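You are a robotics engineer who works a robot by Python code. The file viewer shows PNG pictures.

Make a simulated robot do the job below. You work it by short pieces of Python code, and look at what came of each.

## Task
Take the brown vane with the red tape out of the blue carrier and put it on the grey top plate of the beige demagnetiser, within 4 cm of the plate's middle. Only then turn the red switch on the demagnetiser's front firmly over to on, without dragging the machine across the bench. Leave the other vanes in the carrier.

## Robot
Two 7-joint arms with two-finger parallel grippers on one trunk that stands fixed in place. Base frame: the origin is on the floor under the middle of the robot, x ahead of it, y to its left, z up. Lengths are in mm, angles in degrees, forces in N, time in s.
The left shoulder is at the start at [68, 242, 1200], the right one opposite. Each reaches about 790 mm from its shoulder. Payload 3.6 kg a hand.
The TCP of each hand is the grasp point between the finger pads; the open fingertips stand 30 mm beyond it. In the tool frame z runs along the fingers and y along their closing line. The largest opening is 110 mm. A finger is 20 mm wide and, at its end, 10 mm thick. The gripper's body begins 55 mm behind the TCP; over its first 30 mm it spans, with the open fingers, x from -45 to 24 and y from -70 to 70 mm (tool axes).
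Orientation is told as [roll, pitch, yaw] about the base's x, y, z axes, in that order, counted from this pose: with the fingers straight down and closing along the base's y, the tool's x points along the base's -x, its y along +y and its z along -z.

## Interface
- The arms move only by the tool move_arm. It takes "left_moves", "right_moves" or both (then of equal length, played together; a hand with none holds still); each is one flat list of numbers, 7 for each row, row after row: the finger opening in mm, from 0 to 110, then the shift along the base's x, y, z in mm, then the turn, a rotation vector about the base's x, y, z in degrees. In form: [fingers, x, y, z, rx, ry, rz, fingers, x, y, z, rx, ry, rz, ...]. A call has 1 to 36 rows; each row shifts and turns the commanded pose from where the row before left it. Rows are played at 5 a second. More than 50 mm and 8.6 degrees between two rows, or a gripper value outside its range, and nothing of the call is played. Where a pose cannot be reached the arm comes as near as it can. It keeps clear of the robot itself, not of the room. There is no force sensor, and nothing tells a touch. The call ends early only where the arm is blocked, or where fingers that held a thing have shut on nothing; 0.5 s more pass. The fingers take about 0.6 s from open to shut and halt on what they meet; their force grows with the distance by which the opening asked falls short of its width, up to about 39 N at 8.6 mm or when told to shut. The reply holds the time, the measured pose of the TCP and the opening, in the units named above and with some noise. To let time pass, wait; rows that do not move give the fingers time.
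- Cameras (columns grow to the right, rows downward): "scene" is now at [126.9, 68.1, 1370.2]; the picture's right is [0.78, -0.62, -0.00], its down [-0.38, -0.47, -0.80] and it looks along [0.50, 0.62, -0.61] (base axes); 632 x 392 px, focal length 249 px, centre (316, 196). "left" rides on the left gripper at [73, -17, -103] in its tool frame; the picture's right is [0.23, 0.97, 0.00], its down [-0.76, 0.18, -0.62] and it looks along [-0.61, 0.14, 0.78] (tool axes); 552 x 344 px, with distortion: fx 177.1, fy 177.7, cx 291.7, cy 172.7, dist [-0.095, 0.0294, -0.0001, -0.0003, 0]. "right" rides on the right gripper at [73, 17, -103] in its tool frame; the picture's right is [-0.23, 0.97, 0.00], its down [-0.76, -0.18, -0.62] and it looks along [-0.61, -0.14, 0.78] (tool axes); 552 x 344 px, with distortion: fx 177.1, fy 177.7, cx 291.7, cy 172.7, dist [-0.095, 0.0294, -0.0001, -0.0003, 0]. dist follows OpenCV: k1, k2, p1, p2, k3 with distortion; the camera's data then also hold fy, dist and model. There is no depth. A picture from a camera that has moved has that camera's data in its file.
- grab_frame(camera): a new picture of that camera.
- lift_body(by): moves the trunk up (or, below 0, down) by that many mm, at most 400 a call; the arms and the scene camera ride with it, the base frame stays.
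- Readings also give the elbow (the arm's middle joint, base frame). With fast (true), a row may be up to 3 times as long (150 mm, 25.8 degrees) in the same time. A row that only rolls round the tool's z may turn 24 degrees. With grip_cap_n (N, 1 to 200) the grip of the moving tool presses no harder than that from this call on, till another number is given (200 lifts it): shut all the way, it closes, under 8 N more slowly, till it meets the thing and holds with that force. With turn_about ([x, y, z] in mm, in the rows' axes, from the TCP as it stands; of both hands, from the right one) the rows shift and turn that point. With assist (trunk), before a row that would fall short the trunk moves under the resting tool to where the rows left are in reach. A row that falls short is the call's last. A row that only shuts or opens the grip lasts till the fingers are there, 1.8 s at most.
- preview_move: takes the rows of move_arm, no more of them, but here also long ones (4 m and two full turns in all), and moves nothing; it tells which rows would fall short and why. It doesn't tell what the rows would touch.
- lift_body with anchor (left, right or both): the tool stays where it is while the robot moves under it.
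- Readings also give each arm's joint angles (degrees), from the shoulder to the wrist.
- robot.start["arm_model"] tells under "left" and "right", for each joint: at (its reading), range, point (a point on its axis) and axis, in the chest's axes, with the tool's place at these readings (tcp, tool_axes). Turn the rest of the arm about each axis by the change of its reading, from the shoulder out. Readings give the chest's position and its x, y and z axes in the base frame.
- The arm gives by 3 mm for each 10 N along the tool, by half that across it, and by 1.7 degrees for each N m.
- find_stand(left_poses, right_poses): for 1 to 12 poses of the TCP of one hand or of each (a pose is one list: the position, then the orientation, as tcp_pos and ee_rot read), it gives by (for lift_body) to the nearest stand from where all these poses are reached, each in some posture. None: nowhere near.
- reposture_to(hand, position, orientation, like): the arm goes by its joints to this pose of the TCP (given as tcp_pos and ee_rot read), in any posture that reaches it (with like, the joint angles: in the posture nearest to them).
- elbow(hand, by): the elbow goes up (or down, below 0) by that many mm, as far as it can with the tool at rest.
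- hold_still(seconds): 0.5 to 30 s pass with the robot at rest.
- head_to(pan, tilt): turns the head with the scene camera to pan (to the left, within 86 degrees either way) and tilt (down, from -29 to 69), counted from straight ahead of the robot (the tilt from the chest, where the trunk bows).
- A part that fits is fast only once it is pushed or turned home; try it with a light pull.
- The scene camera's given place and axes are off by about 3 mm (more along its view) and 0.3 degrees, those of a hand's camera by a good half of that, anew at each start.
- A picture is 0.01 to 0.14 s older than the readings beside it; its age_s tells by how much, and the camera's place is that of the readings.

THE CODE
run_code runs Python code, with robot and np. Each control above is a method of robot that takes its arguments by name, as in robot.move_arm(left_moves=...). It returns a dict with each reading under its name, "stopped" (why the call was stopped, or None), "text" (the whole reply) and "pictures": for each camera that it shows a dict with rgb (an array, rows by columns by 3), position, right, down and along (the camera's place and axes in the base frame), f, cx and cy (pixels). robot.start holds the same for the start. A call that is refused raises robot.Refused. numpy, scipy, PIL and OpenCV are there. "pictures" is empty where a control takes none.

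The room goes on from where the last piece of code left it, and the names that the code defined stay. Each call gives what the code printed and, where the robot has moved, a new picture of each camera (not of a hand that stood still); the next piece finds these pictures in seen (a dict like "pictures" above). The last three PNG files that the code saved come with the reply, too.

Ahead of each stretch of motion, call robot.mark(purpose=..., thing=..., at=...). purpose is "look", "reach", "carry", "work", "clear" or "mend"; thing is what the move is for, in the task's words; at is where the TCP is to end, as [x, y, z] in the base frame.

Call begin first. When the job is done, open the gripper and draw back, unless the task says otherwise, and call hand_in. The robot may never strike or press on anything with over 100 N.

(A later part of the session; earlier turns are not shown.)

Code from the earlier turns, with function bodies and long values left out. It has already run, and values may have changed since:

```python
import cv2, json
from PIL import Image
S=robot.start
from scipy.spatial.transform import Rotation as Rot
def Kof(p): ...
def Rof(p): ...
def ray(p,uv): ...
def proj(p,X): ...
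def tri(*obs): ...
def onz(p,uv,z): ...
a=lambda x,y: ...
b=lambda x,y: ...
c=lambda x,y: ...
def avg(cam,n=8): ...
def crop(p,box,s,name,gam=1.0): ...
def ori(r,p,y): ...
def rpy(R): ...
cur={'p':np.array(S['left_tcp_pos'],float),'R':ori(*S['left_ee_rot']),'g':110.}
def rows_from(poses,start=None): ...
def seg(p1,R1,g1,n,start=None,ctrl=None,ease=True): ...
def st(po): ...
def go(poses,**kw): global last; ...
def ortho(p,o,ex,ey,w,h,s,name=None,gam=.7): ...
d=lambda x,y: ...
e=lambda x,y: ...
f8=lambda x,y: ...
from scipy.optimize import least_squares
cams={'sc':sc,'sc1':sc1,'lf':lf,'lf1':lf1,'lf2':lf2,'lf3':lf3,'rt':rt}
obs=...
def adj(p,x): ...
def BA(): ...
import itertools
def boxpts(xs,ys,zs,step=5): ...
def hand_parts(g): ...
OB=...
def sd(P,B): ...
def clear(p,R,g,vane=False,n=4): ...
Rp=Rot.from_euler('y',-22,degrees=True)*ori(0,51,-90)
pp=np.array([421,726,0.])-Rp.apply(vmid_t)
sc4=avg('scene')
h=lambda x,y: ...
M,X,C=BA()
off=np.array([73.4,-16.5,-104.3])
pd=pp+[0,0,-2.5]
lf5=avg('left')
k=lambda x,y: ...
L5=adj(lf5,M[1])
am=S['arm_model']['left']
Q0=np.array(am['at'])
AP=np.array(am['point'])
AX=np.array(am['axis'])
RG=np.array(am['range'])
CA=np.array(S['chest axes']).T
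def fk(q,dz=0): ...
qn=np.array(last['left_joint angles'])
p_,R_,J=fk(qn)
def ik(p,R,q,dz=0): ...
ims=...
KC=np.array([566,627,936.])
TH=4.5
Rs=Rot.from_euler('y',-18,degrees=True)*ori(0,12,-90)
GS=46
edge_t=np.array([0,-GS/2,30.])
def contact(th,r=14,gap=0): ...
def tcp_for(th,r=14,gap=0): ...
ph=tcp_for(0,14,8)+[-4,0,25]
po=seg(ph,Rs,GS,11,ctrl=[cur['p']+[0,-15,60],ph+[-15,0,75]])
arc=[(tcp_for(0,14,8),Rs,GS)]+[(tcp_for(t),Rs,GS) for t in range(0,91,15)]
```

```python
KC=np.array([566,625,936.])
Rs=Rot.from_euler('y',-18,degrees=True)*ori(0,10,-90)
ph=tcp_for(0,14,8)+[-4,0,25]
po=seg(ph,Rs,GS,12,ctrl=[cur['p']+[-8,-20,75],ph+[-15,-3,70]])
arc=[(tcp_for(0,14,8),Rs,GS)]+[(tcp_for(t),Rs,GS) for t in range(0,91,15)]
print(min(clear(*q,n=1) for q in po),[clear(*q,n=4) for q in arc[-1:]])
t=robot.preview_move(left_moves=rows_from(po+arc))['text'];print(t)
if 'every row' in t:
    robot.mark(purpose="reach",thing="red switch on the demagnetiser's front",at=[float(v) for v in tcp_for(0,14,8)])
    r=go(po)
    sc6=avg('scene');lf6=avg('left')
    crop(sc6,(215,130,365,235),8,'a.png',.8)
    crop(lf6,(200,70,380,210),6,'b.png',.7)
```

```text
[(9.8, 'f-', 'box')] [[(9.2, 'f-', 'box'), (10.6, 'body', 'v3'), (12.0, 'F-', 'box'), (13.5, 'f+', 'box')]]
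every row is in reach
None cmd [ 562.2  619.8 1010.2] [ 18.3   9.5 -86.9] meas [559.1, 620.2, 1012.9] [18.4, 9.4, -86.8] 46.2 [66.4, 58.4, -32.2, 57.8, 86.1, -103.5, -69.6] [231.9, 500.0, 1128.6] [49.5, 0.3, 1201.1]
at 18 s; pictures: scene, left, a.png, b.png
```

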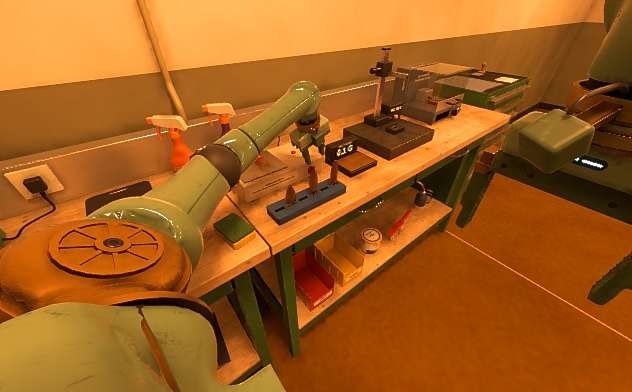

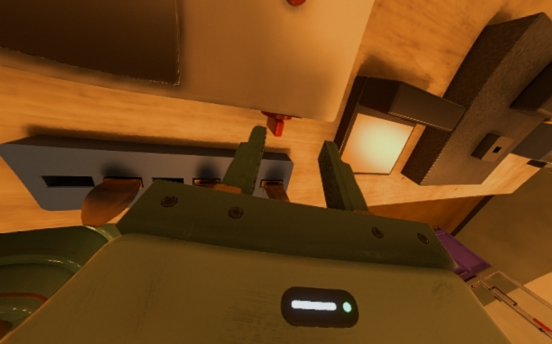

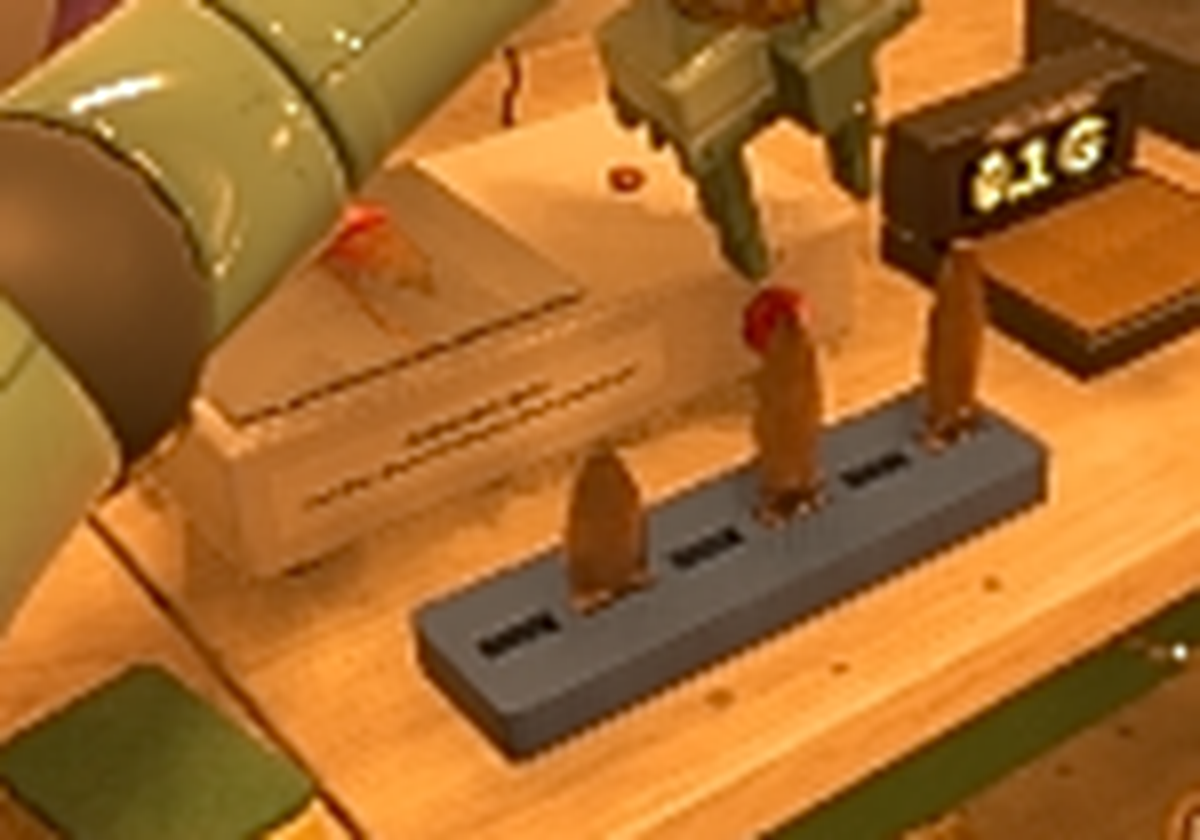

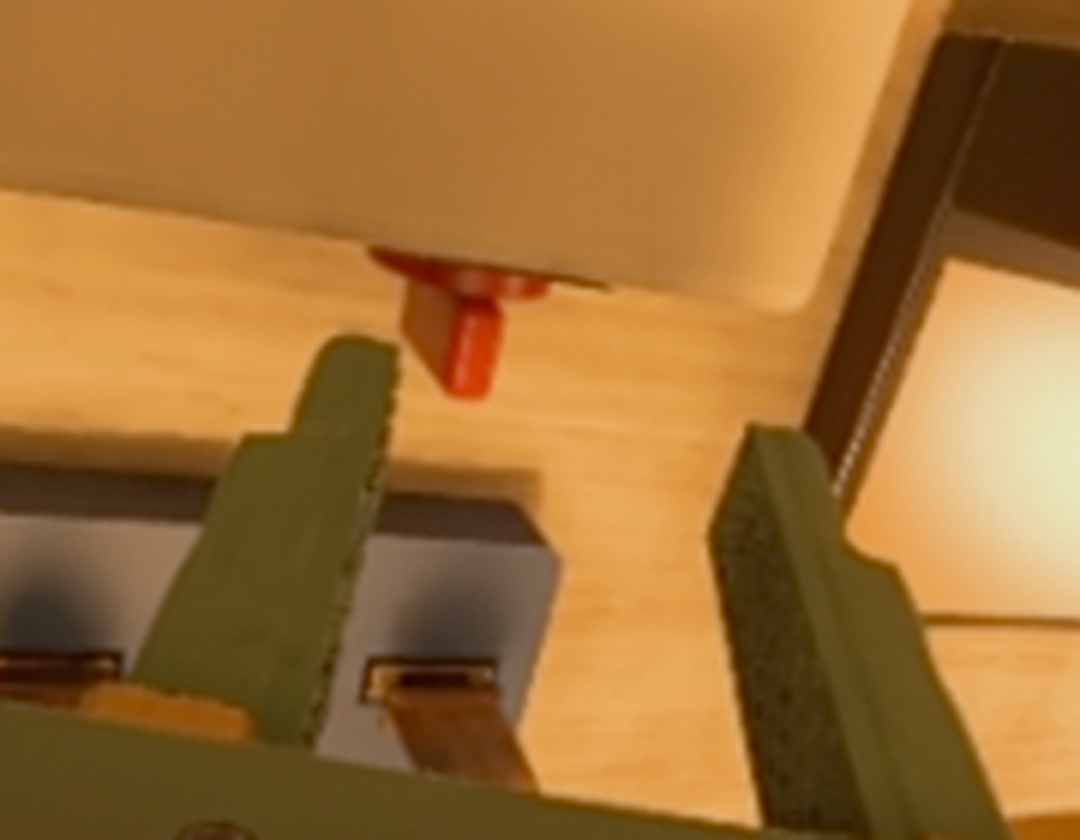

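```python
m6=lambda x,y:(200+x/6-.5,70+y/6-.5)
cams['lf6']=lf6
obs['barBF']=obs['barBF'][:3]+[('lf6',m6(399,332))];obs['barTF']=obs['barTF'][:2]+[('lf6',m6(441,398))]
obs['boxff']=obs['boxff'][:3]+[('lf6',m6(803,316))]
obs['pff']=obs['pff'][:3]+[('lf6',(180,85))]
M,X,C=BA()
L6=C['lf6'];print(lf6['position'],lf6['position']-Rs.apply(off)-cur['p'])
print([onz(L6,m6(*u),955) for u in [(441,398),(488,402),(502,303),(457,297)]])
print([onz(L6,m6(*u),937) for u in [(368,255),(549,292)]])
def edges(xs,ys,zs):
    V=np.array(list(itertools.product(xs,ys,zs)),float)
    return [(V[i],V[j]) for i in range(8) for j in range(i) if bin(i^j).count('1')==1]
def overlay(p,box,s,K,th,hl=18,ht=4,hand=None):
    im=np.array(Image.fromarray((255*(p['rgb']/255.)**.7).astype(np.uint8)).crop(box).resize(((box[2]-box[0])*s,(box[3]-box[1])*s),Image.LANCZOS))
    def ln(P,col):
        u=((proj(p,P)+.5-box[:2])*s).astype(np.int32);cv2.polylines(im,[u],False,col,1,cv2.LINE_AA)
    Rk=Rot.from_euler('y',th,degrees=True);o=np.array([K[0],0,K[2]])
    for u,v in edges((-ht,ht),(619.5,637),(-hl,hl)): ln(Rk.apply([u,v])+o,(0,255,255))
    t=np.linspace(0,6.2832,40);ln(o+np.c_[16*np.cos(t),637+0*t,16*np.sin(t)],(0,0,255))
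    if hand is not None:
        q,R,g=hand
        for ys in ((g/2,g/2+10),(-g/2-10,-g/2)):
            for u,v in edges((-10,10),ys,(8,30)): ln(R.apply([u,v])+q,(255,255,255))
    return im
K=np.array([565.5,625,937.])
hp=(lf6['position']-Rs.apply(off),Rs,46.2)
Image.fromarray(overlay(L6,(235,95,345,175),10,K,0,hand=hp)).save('a.png')
Image.fromarray(np.hstack([overlay(C['lf2'],(335,165,375,215),11,K,0),overlay(C['lf3'],(335,120,375,170),11,K,0),overlay(adj(sc6,M[0]),(292,135,332,185),11,K,0,hand=hp)])).save('b.png')
```

```text
[[0.54, -0.92, -0.83, -0.11, -0.01, -0.17], [-0.53, -0.92, 2.43, 0.15, 0.07, -0.04], [0.34, 0.03, -2.99, -0.05, -0.16, -0.03]] 30.74812862801233
linef [411.6 660.4 972. ]
lineb [409.5 792.6 976.7]
pff [484.8 656.8 974. ]
pfb [484.8 793.2 975.6]
pnf [336.3 656.7 973.5]
lamp [548.2 724.  975.2]
knot [430.  498.7 899.6]
knot2 [472.7 484.8 899.8]
knot3 [547.9 486.1 900.2]
knot4 [581.6 615.8 901.5]
boxff [612.8 646.4 968.4]
boxfb [607.6 797.8 972.5]
slot1a [404.7 540.4 922.4]
slot1b [404.3 554.  923.3]
barBF [561.5 620.4 920.6]
barTF [560.5 619.9 954.7]
pnb [335.9 795.3 974.7]
[ 507.5  675.1 1115.7] [-3.4  1.1  0.8]
[array([559.9, 621.6, 955. ]), array([568. , 621.7, 955. ]), array([566.9, 638. , 955. ]), array([559.5, 638. , 955. ])]
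[array([549. , 638.6, 937. ]), array([581.8, 637. , 937. ])]
at 18 s; pictures: a.png, b.png
```

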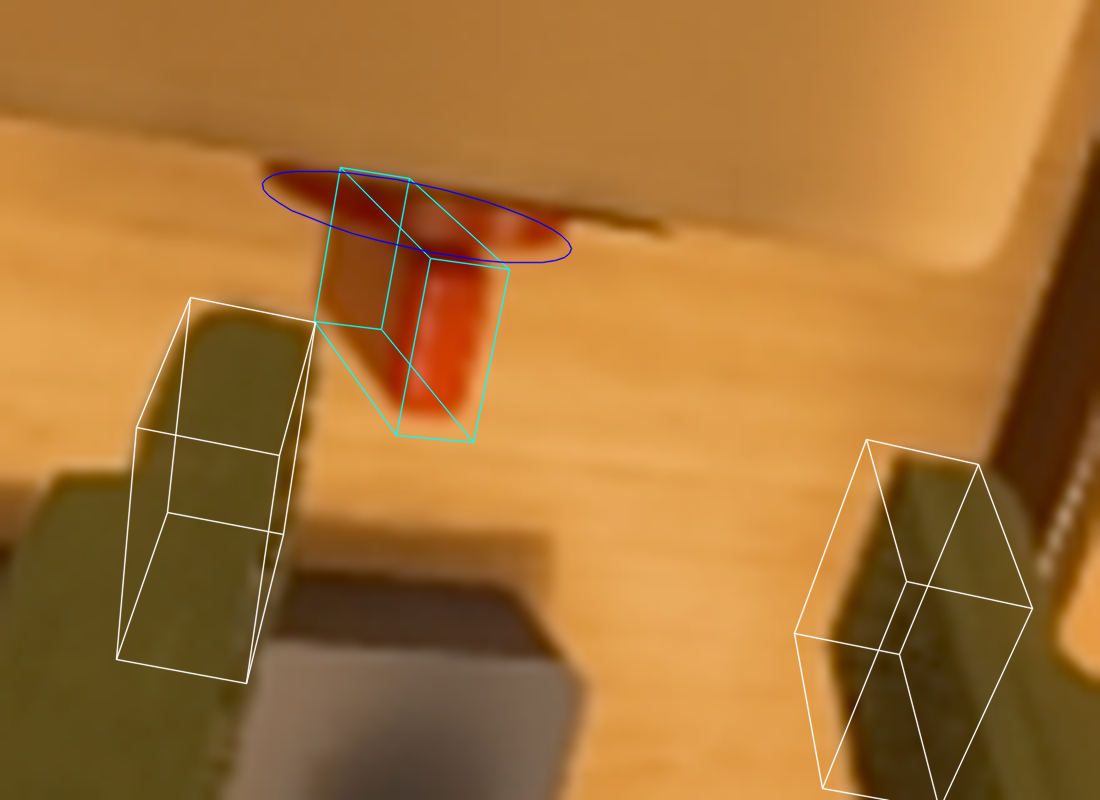

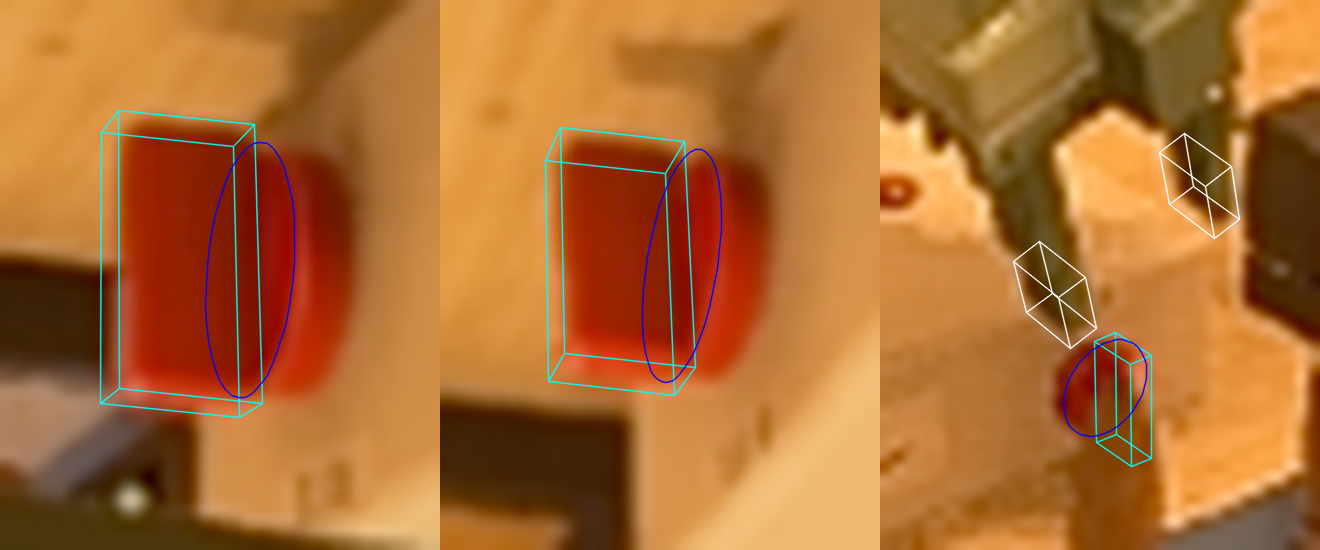

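```python
K=np.array([564.5,625,937.5]);KC=np.array([567,626,936.3]);TH=4;RR=13.5
robot.mark(purpose="reach",thing="red switch on the demagnetiser's front",at=[float(v) for v in tcp_for(0,RR,1)])
po=seg(tcp_for(0,RR,1),Rs,GS,4,ctrl=[tcp_for(0,RR,9)])
r=go(po,grip_cap_n=200)
robot.mark(purpose="work",thing="red switch on the demagnetiser's front",at=[float(v) for v in tcp_for(90,RR)])
r=go([(tcp_for(t,RR),Rs,GS) for t in (8,17,26,35)])
def look(th):
    s_=avg('scene');l_=avg('left');L=adj(l_,M[1])
    print('dev',l_['position']-cur['R'].apply(off)-cur['p'])
    Image.fromarray(np.hstack([overlay(L,(225,90,305,170),8,K,th,17.5),np.array(Image.fromarray((255*(l_['rgb']/255.)**.7).astype(np.uint8)).crop((225,90,305,170)).resize((640,640),Image.LANCZOS))])).save('a.png')
    crop(s_,(215,130,365,235),8,'b.png',.8)
    g=lambda p:cv2.cvtColor(p['rgb'],cv2.COLOR_RGB2GRAY).astype(np.float32)
    for n,(x0,y0,x1,y1) in (('machine',(240,168,285,200)),('carrier',(264,205,330,230)),('gauge',(335,140,380,180))):
        hp_=lambda p:(g(p)-cv2.GaussianBlur(g(p),(0,0),3))[y0:y1,x0:x1]
        W=np.eye(2,3,dtype=np.float32);cc,W=cv2.findTransformECC(hp_(sc6),hp_(s_),W,cv2.MOTION_TRANSLATION,(3,100,1e-5),None,3)
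        print(n,round(cc,2),np.round(W[:,2],2).tolist())
    return s_,l_
sc7,lf7=look(35)
```

```text
None cmd [574.7 620.8 985. ] [ 18.3   9.5 -86.9] meas [573.6, 621.0, 987.1] [18.4, 9.5, -86.8] 46.1 [67.0, 54.9, -33.0, 51.7, 81.8, -98.2, -74.1] [247.0, 488.7, 1122.6] [49.3, 0.4, 1201.1]
None cmd [584.2 620.8 984.9] [ 18.3   9.5 -86.9] meas [581.2, 620.0, 986.3] [18.3, 9.6, -87.0] 46.2 [69.7, 52.6, -33.6, 47.3, 79.8, -97.5, -76.1] [259.1, 480.3, 1125.0] [49.2, 0.1, 1201.1]
dev [-2.9 -1.4  1.4]
machine 0.45 [-0.23000000417232513, 0.09000000357627869]
carrier 0.98 [-0.019999999552965164, 0.029999999329447746]
gauge 1.0 [0.019999999552965164, 0.05000000074505806]
at 21 s; pictures: scene, left, a.png, b.png
```

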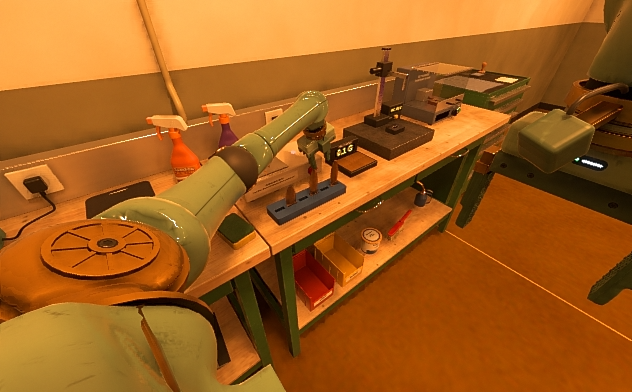

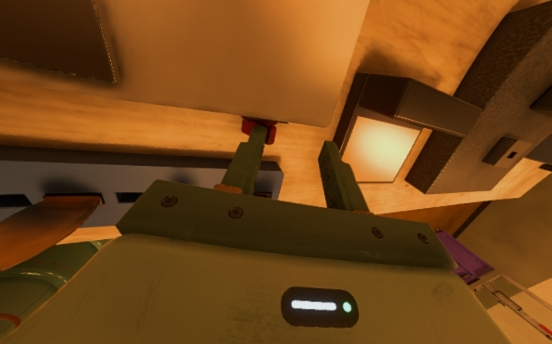

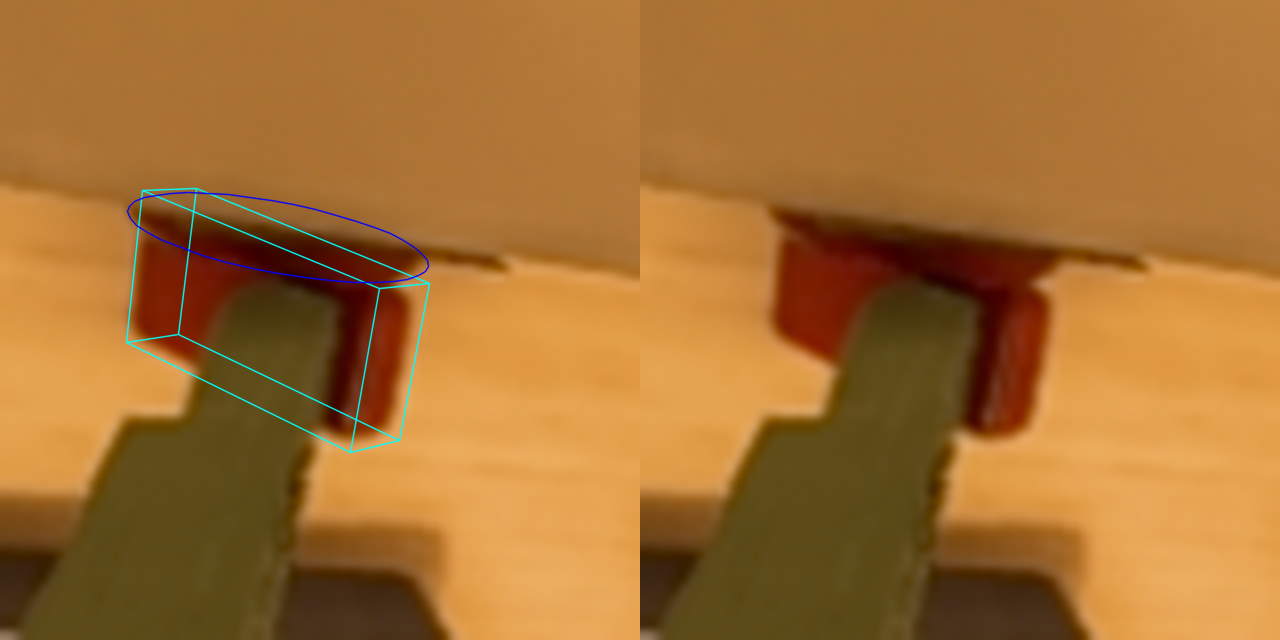

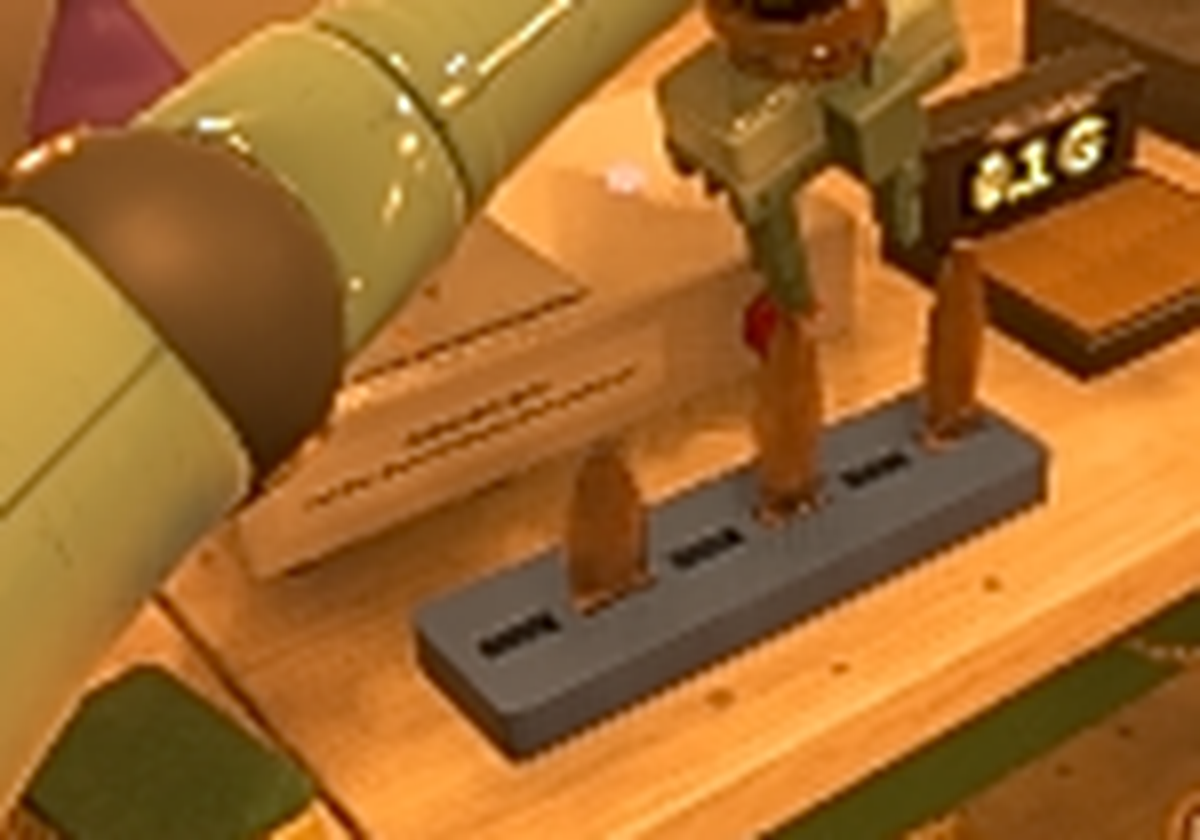

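```python
robot.mark(purpose="work",thing="red switch on the demagnetiser's front",at=[float(v) for v in tcp_for(48,RR)])
r=go([(tcp_for(t,RR),Rs,GS) for t in (42,48)])
sc8,lf8=look(45)
crop(lf7,(225,90,305,170),8,'c.png',.7)
```

```text
None cmd [587.1 620.8 983.5] [ 18.3   9.5 -86.9] meas [585.5, 621.1, 985.3] [18.4, 9.6, -87.0] 46.1 [70.4, 51.8, -33.8, 45.7, 79.1, -96.7, -77.0] [263.0, 477.7, 1126.0] [49.3, 0.4, 1201.1]
dev [-2.6 -0.6  0.7]
machine 0.44 [1.340000033378601, -0.5]
carrier 0.98 [0.029999999329447746, 0.019999999552965164]
gauge 1.0 [0.07999999821186066, 0.019999999552965164]
at 22 s; pictures: scene, left, a.png, b.png, c.png
```

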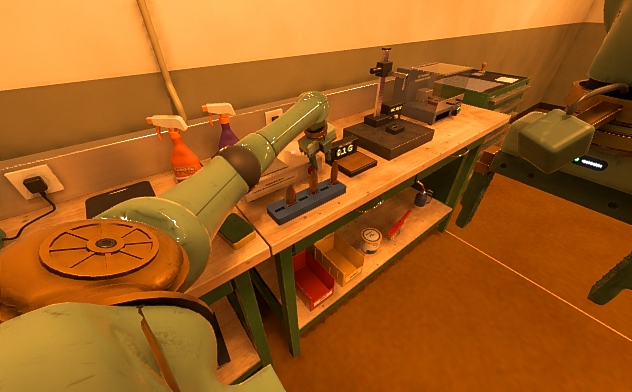

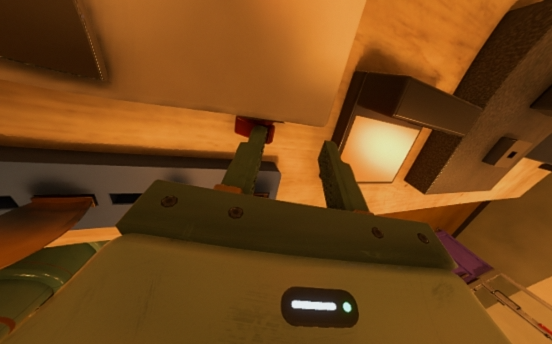

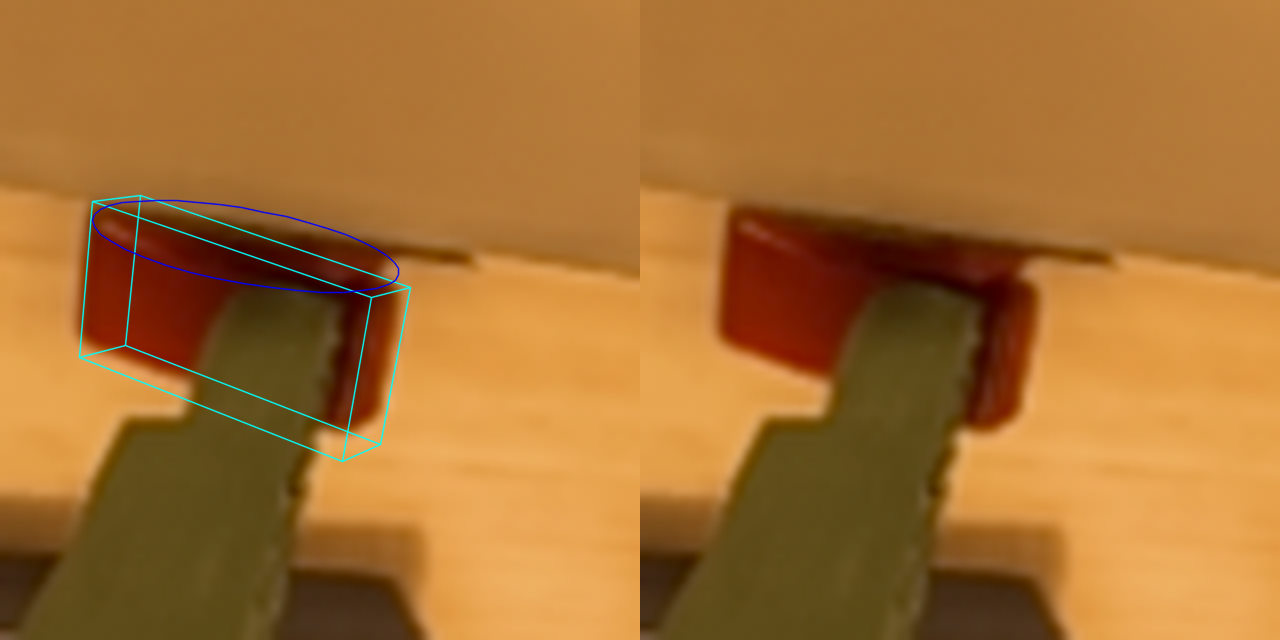

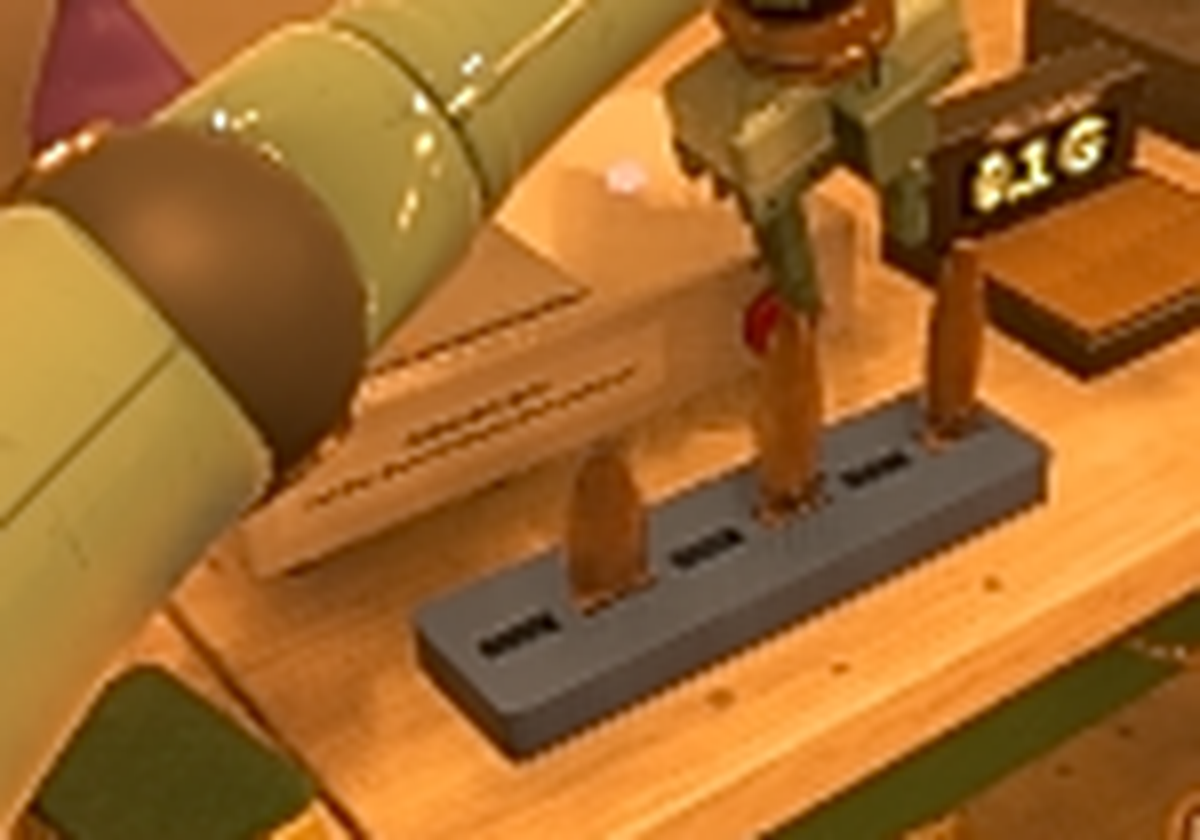

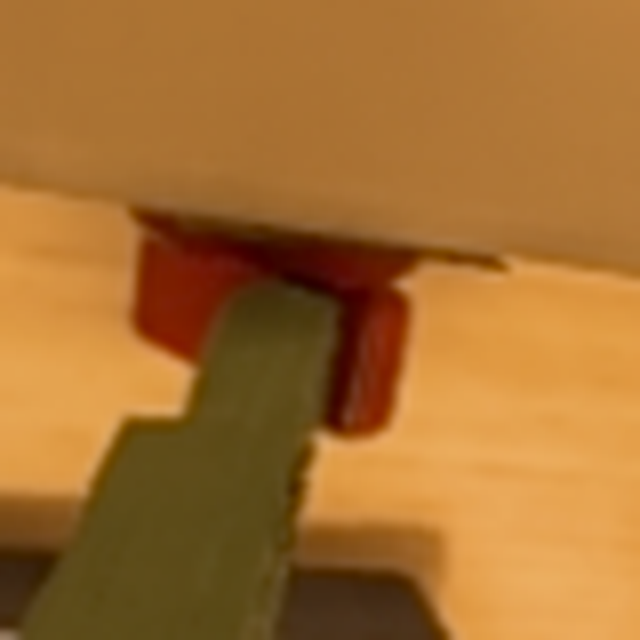

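```python
robot.mark(purpose="work",thing="red switch on the demagnetiser's front",at=[float(v) for v in tcp_for(61,RR)])
r=go([(tcp_for(t,RR),Rs,GS) for t in (55,61)])
sc9,lf9=look(45)
```

```text
None cmd [589.6 620.8 981.5] [ 18.3   9.5 -86.9] meas [588.6, 620.4, 984.2] [18.4, 9.6, -87.0] 46.1 [70.9, 51.2, -33.9, 44.6, 78.6, -96.1, -77.7] [266.8, 474.2, 1127.6] [49.4, 0.2, 1201.1]
dev [-2.8 -0.4  2. ]
machine 0.41 [2.5199999809265137, -1.1200000047683716]
carrier 0.98 [-0.07000000029802322, 0.019999999552965164]
gauge 1.0 [-0.009999999776482582, 0.0]
at 22 s; pictures: scene, a.png, b.png
```

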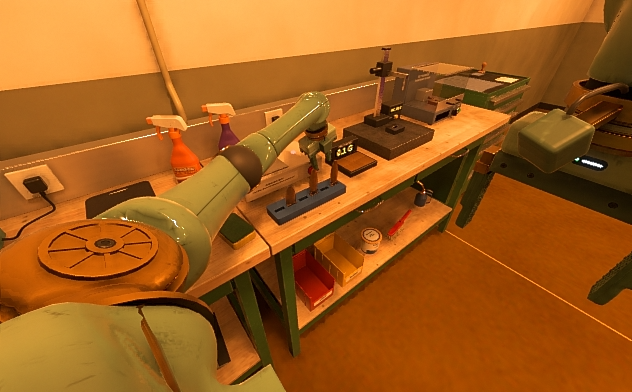

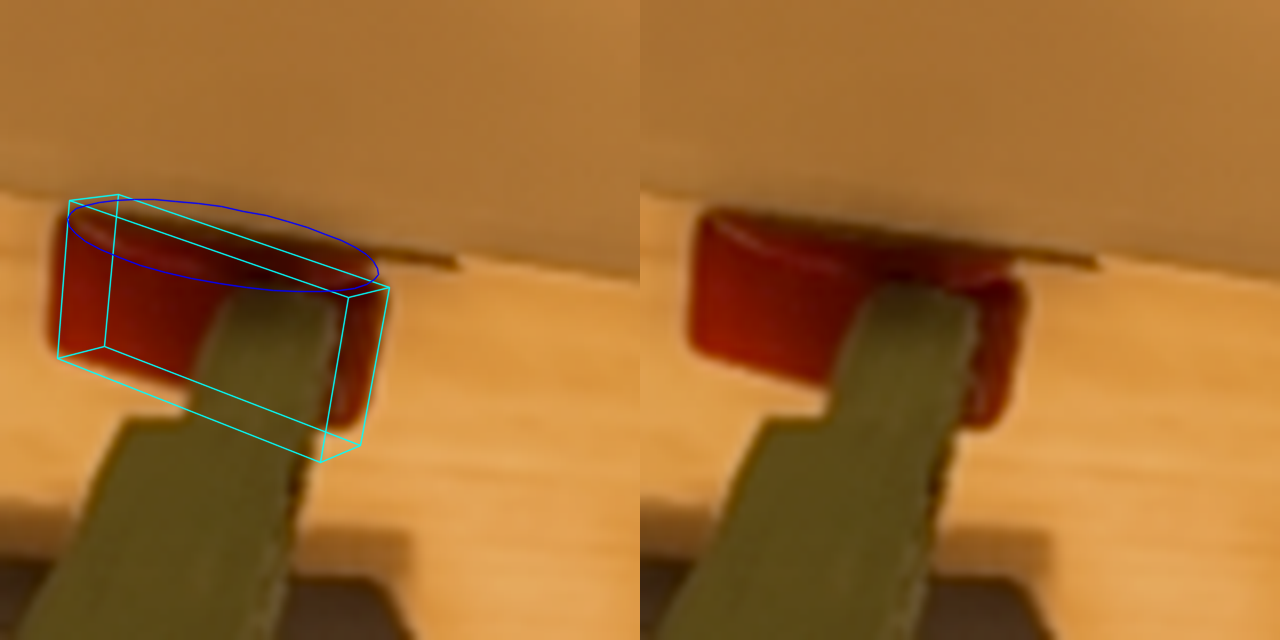

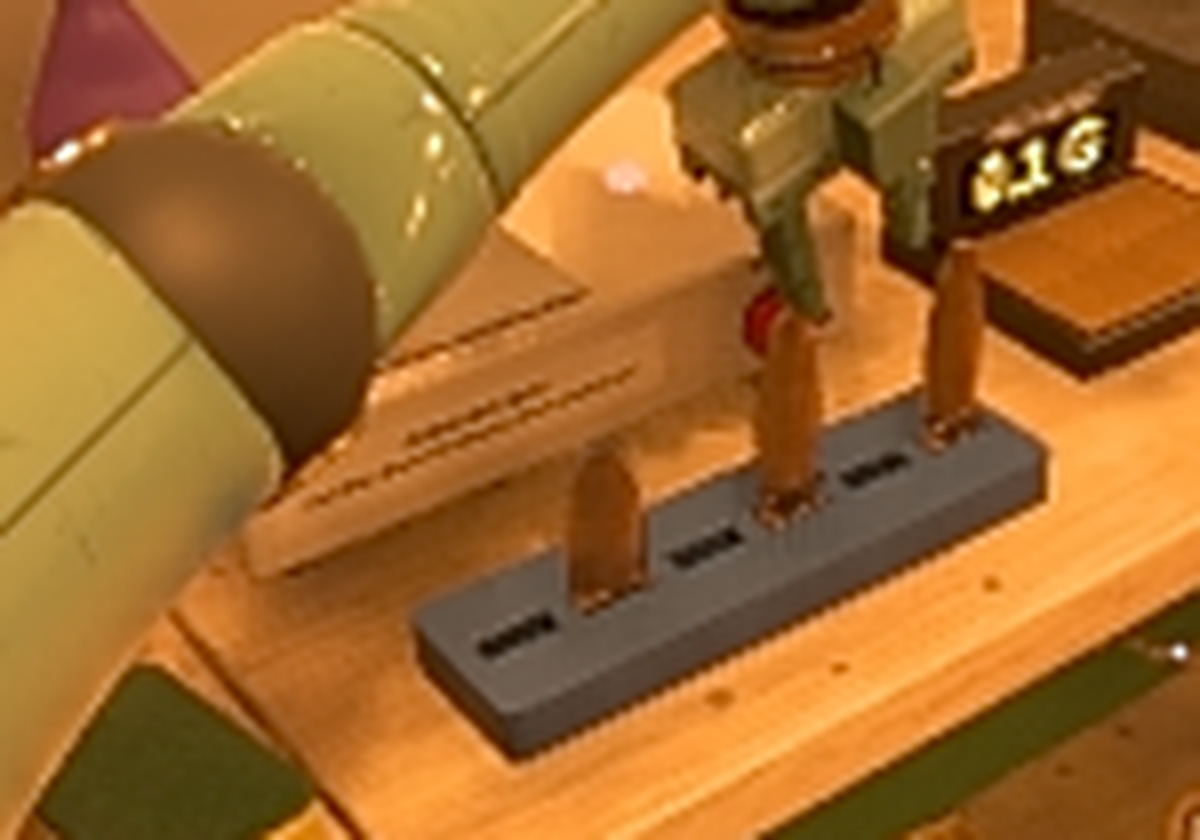

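```python
robot.mark(purpose="work",thing="red switch on the demagnetiser's front",at=[float(v) for v in tcp_for(76,RR)])
r=go([(tcp_for(t,RR),Rs,GS) for t in (69,76)])
sc10,lf10=look(60)
Image.fromarray(np.hstack([np.array(Image.fromarray((255*(l_['rgb']/255.)**.6).astype(np.uint8)).crop((222,105,282,155)).resize((480,400),Image.LANCZOS)) for l_ in (lf8,lf9,lf10)])).save('c.png')
```

```text
None cmd [591.9 620.8 978.7] [ 18.3   9.5 -86.9] meas [588.7, 620.4, 984.2] [18.1, 9.5, -86.8] 46.1 [71.4, 50.7, -34.0, 43.4, 78.1, -95.9, -78.2] [265.8, 473.9, 1130.3] [47.7, -0.7, 1201.4]
dev [-4.9 -0.6  5. ]
machine 0.35 [4.190000057220459, -1.0700000524520874]
carrier 0.98 [0.23999999463558197, 0.03999999910593033]
gauge 0.99 [0.10000000149011612, 0.23000000417232513]
at 23 s; pictures: scene, a.png, b.png, c.png
```

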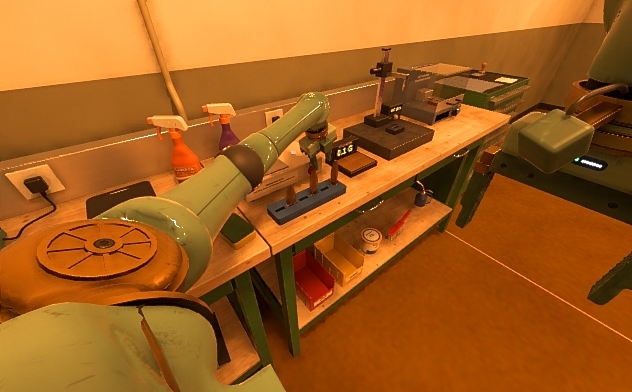

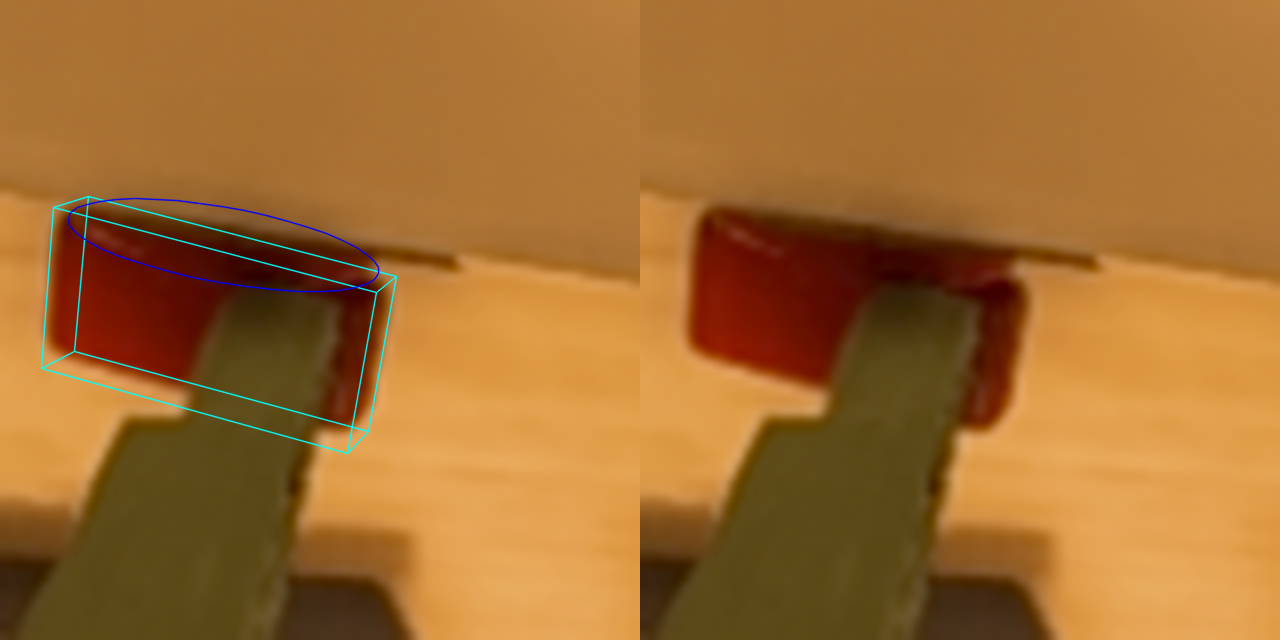

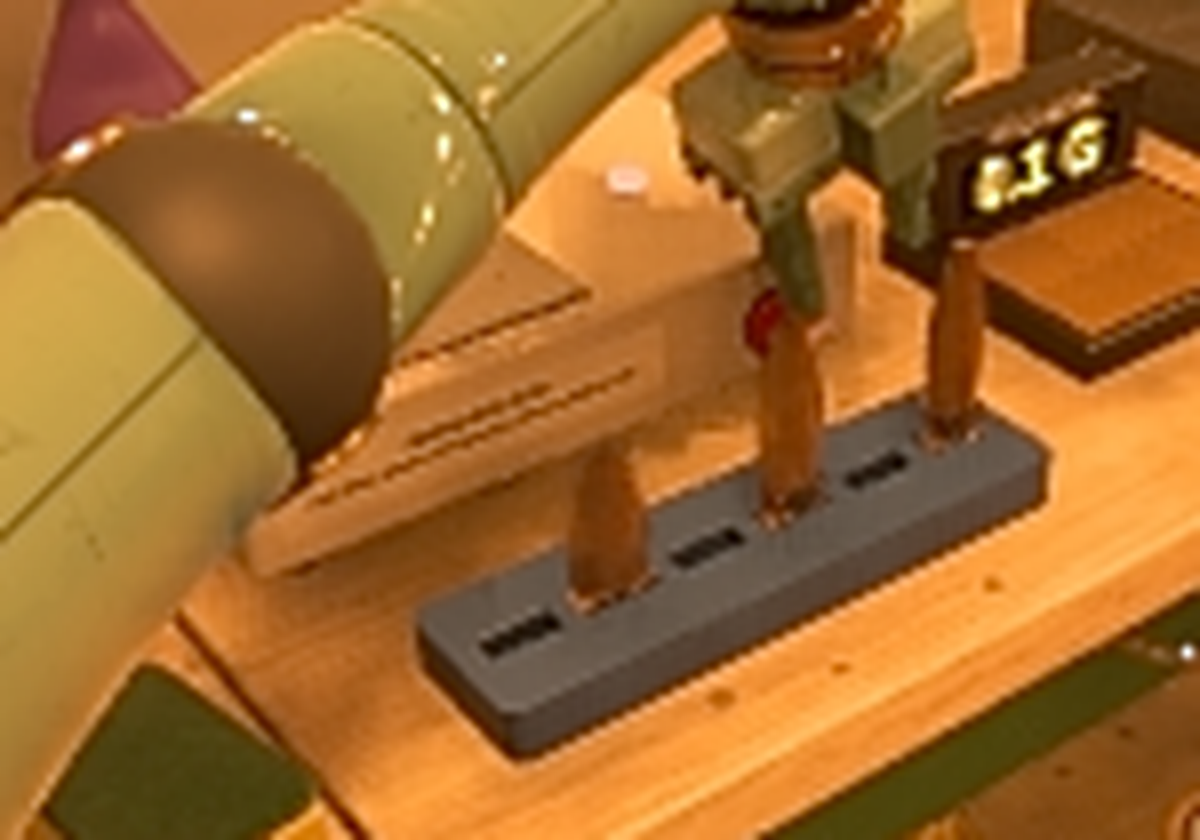

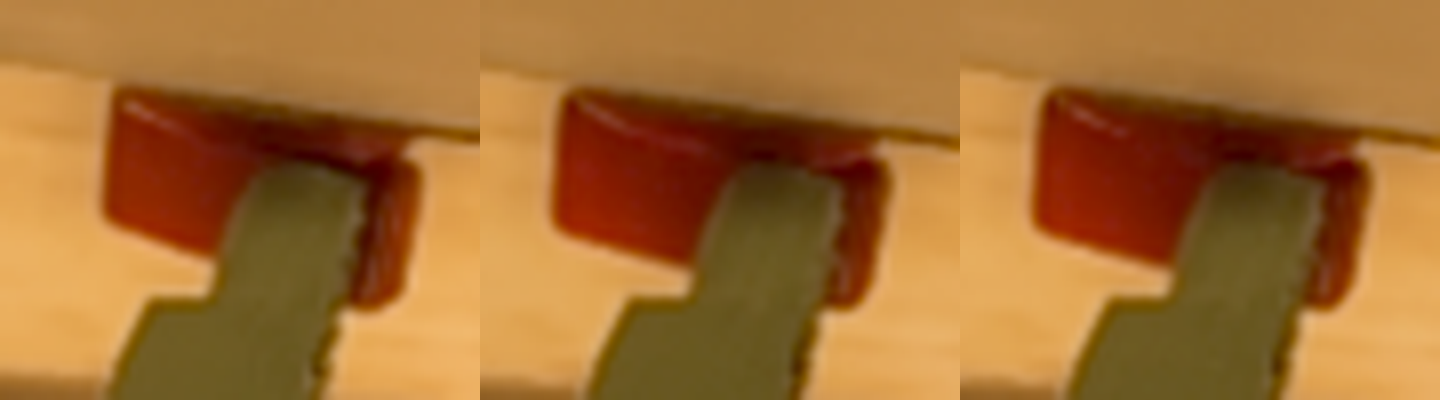

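```python
pe=np.array([485,565,1150.])
po=seg(pe,Rs,110,9,ctrl=[cur['p']+[-40,0,85]])
print(min(clear(*q,n=1) for q in po))
robot.mark(purpose="clear",thing="red switch on the demagnetiser's front",at=[float(v) for v in pe])
r=go(po)
scE=avg('scene');lfE=avg('left');LE=adj(lfE,M[1])
crop(scE,(215,130,365,235),8,'a.png',.8)
im=cv2.resize((255*(lfE['rgb']/255.)**.7).astype(np.uint8),None,fx=2.5,fy=2.5,interpolation=cv2.INTER_CUBIC)
for k_ in ('linef','lineb','pff','pfb','pnf','lamp','boxff','boxfb','slot1a'):
    u=(proj(LE,X[k_])[0]+.5)*2.5
    cv2.circle(im,(int(u[0]),int(u[1])),3,(0,255,255),1)
t=np.linspace(0,6.2832,50);u=((proj(LE,np.c_[411+40*np.cos(t),726+40*np.sin(t),978+0*t])+.5)*2.5).astype(np.int32);cv2.polylines(im,[u],True,(0,255,0),1)
Image.fromarray(im).save('b.png')
u=proj(LE,K)[0].astype(int)
Image.fromarray(overlay(LE,(int(u[0])-25,int(u[1])-25,int(u[0])+25,int(u[1])+25),12,K,60,17.5)).save('c.png')
```

```text
[(8.4, 'f-', 'box')]
None cmd [ 485.  565. 1150.] [ 18.3   9.5 -86.9] meas [484.5, 567.0, 1153.3] [18.4, 9.6, -86.8] 109.9 [74.7, 72.0, -33.9, 85.7, 116.0, -134.3, -37.0] [183.3, 531.2, 1180.5] [48.3, 1.1, 1203.0]
at 25 s; pictures: scene, left, a.png, b.png, c.png
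```

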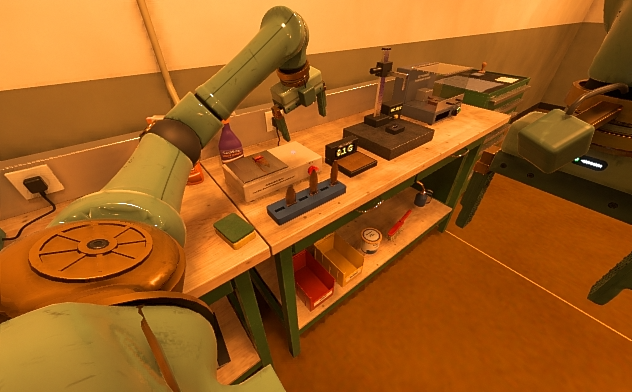

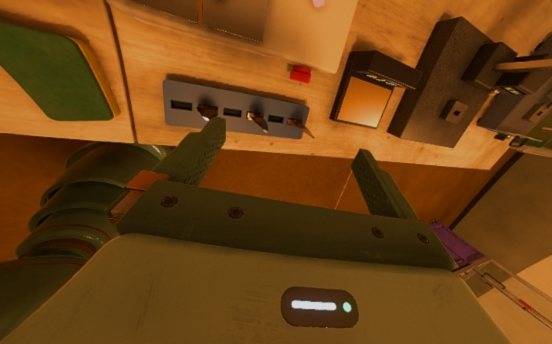

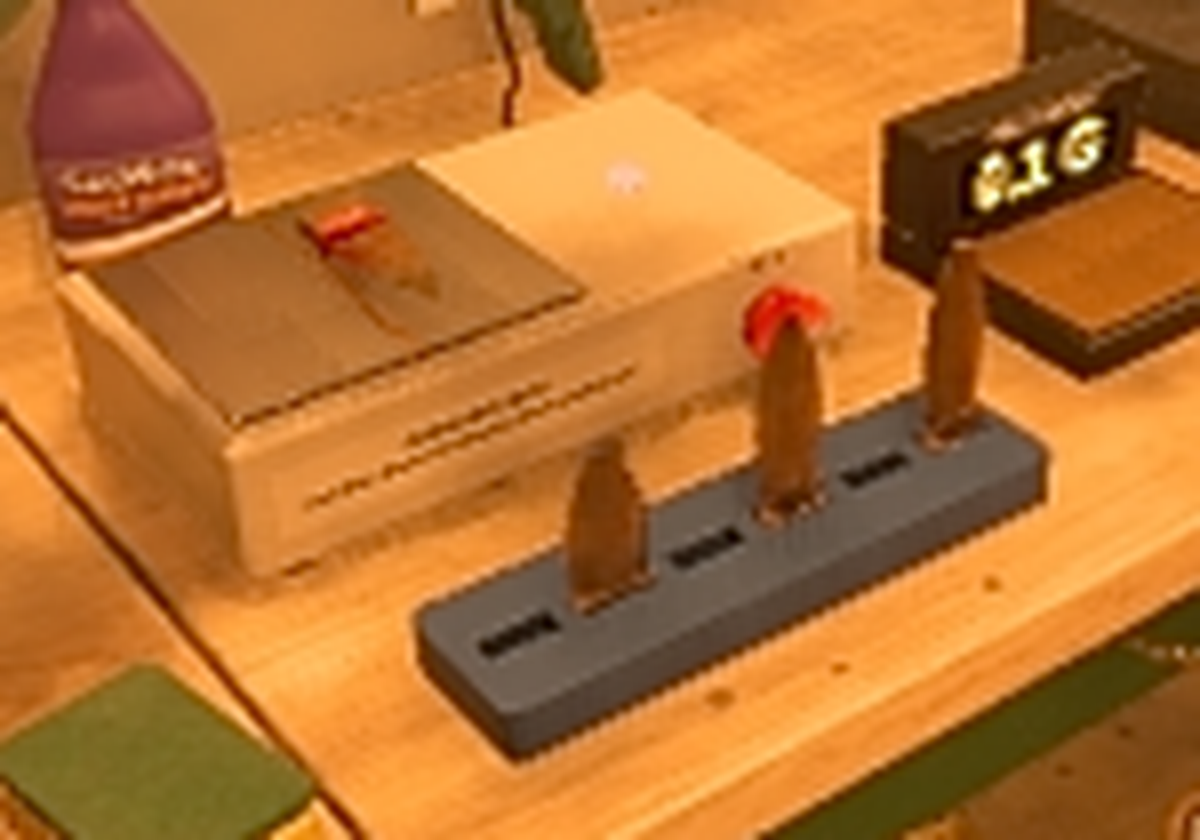

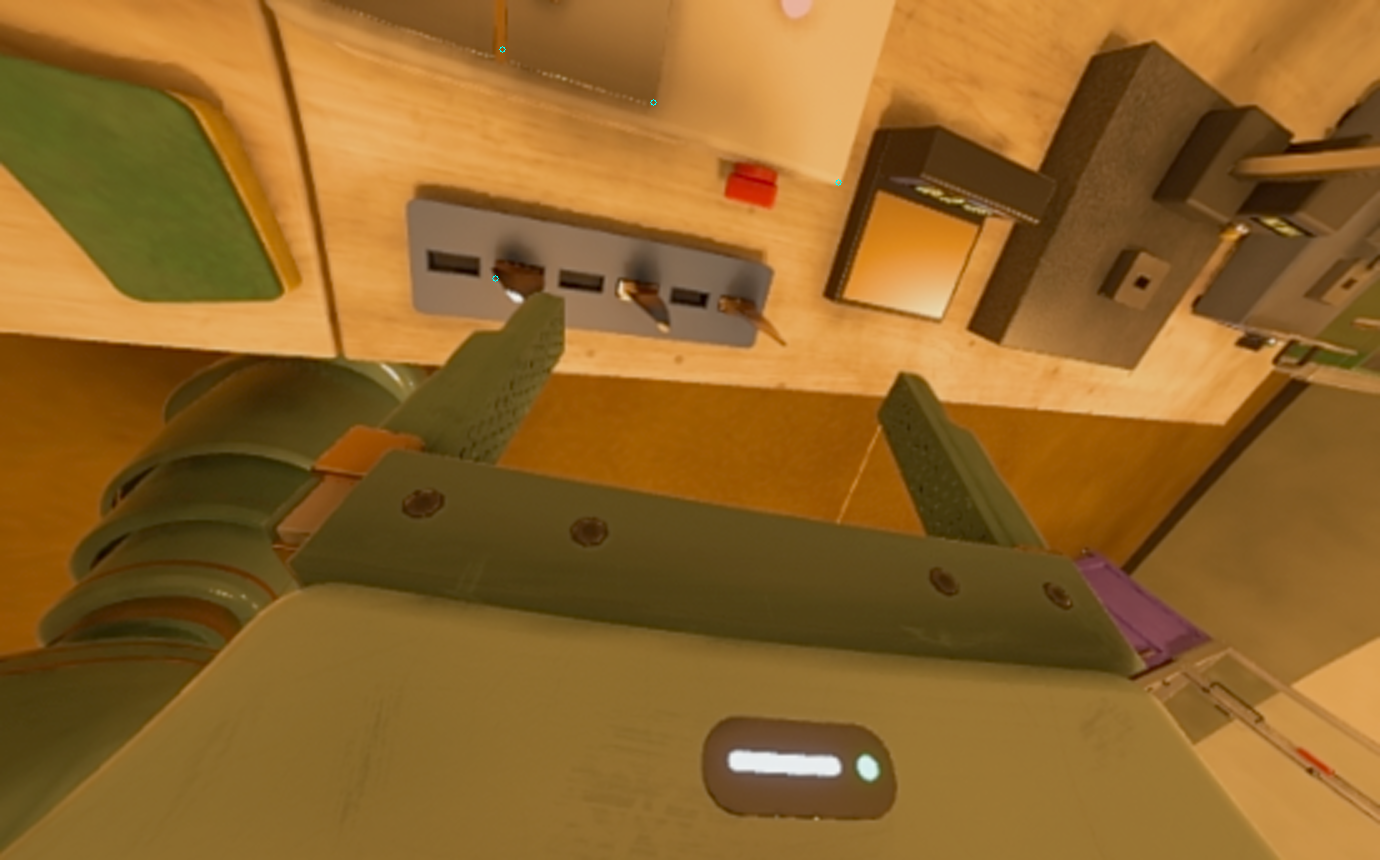

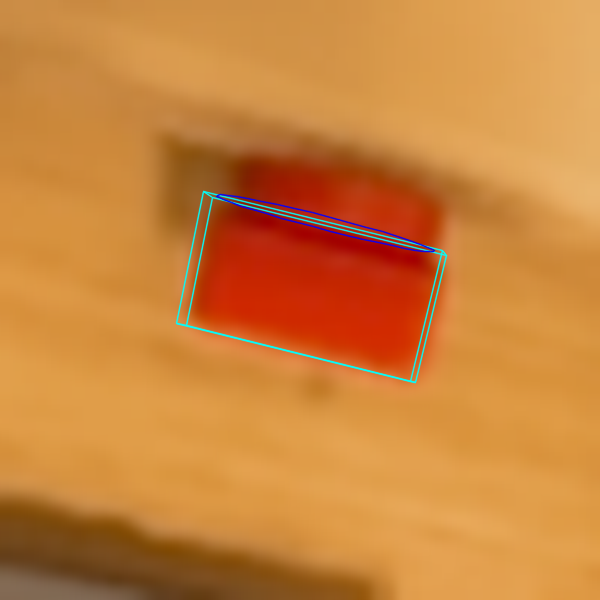

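Request:
hand_in()

```text
Handed in.
```

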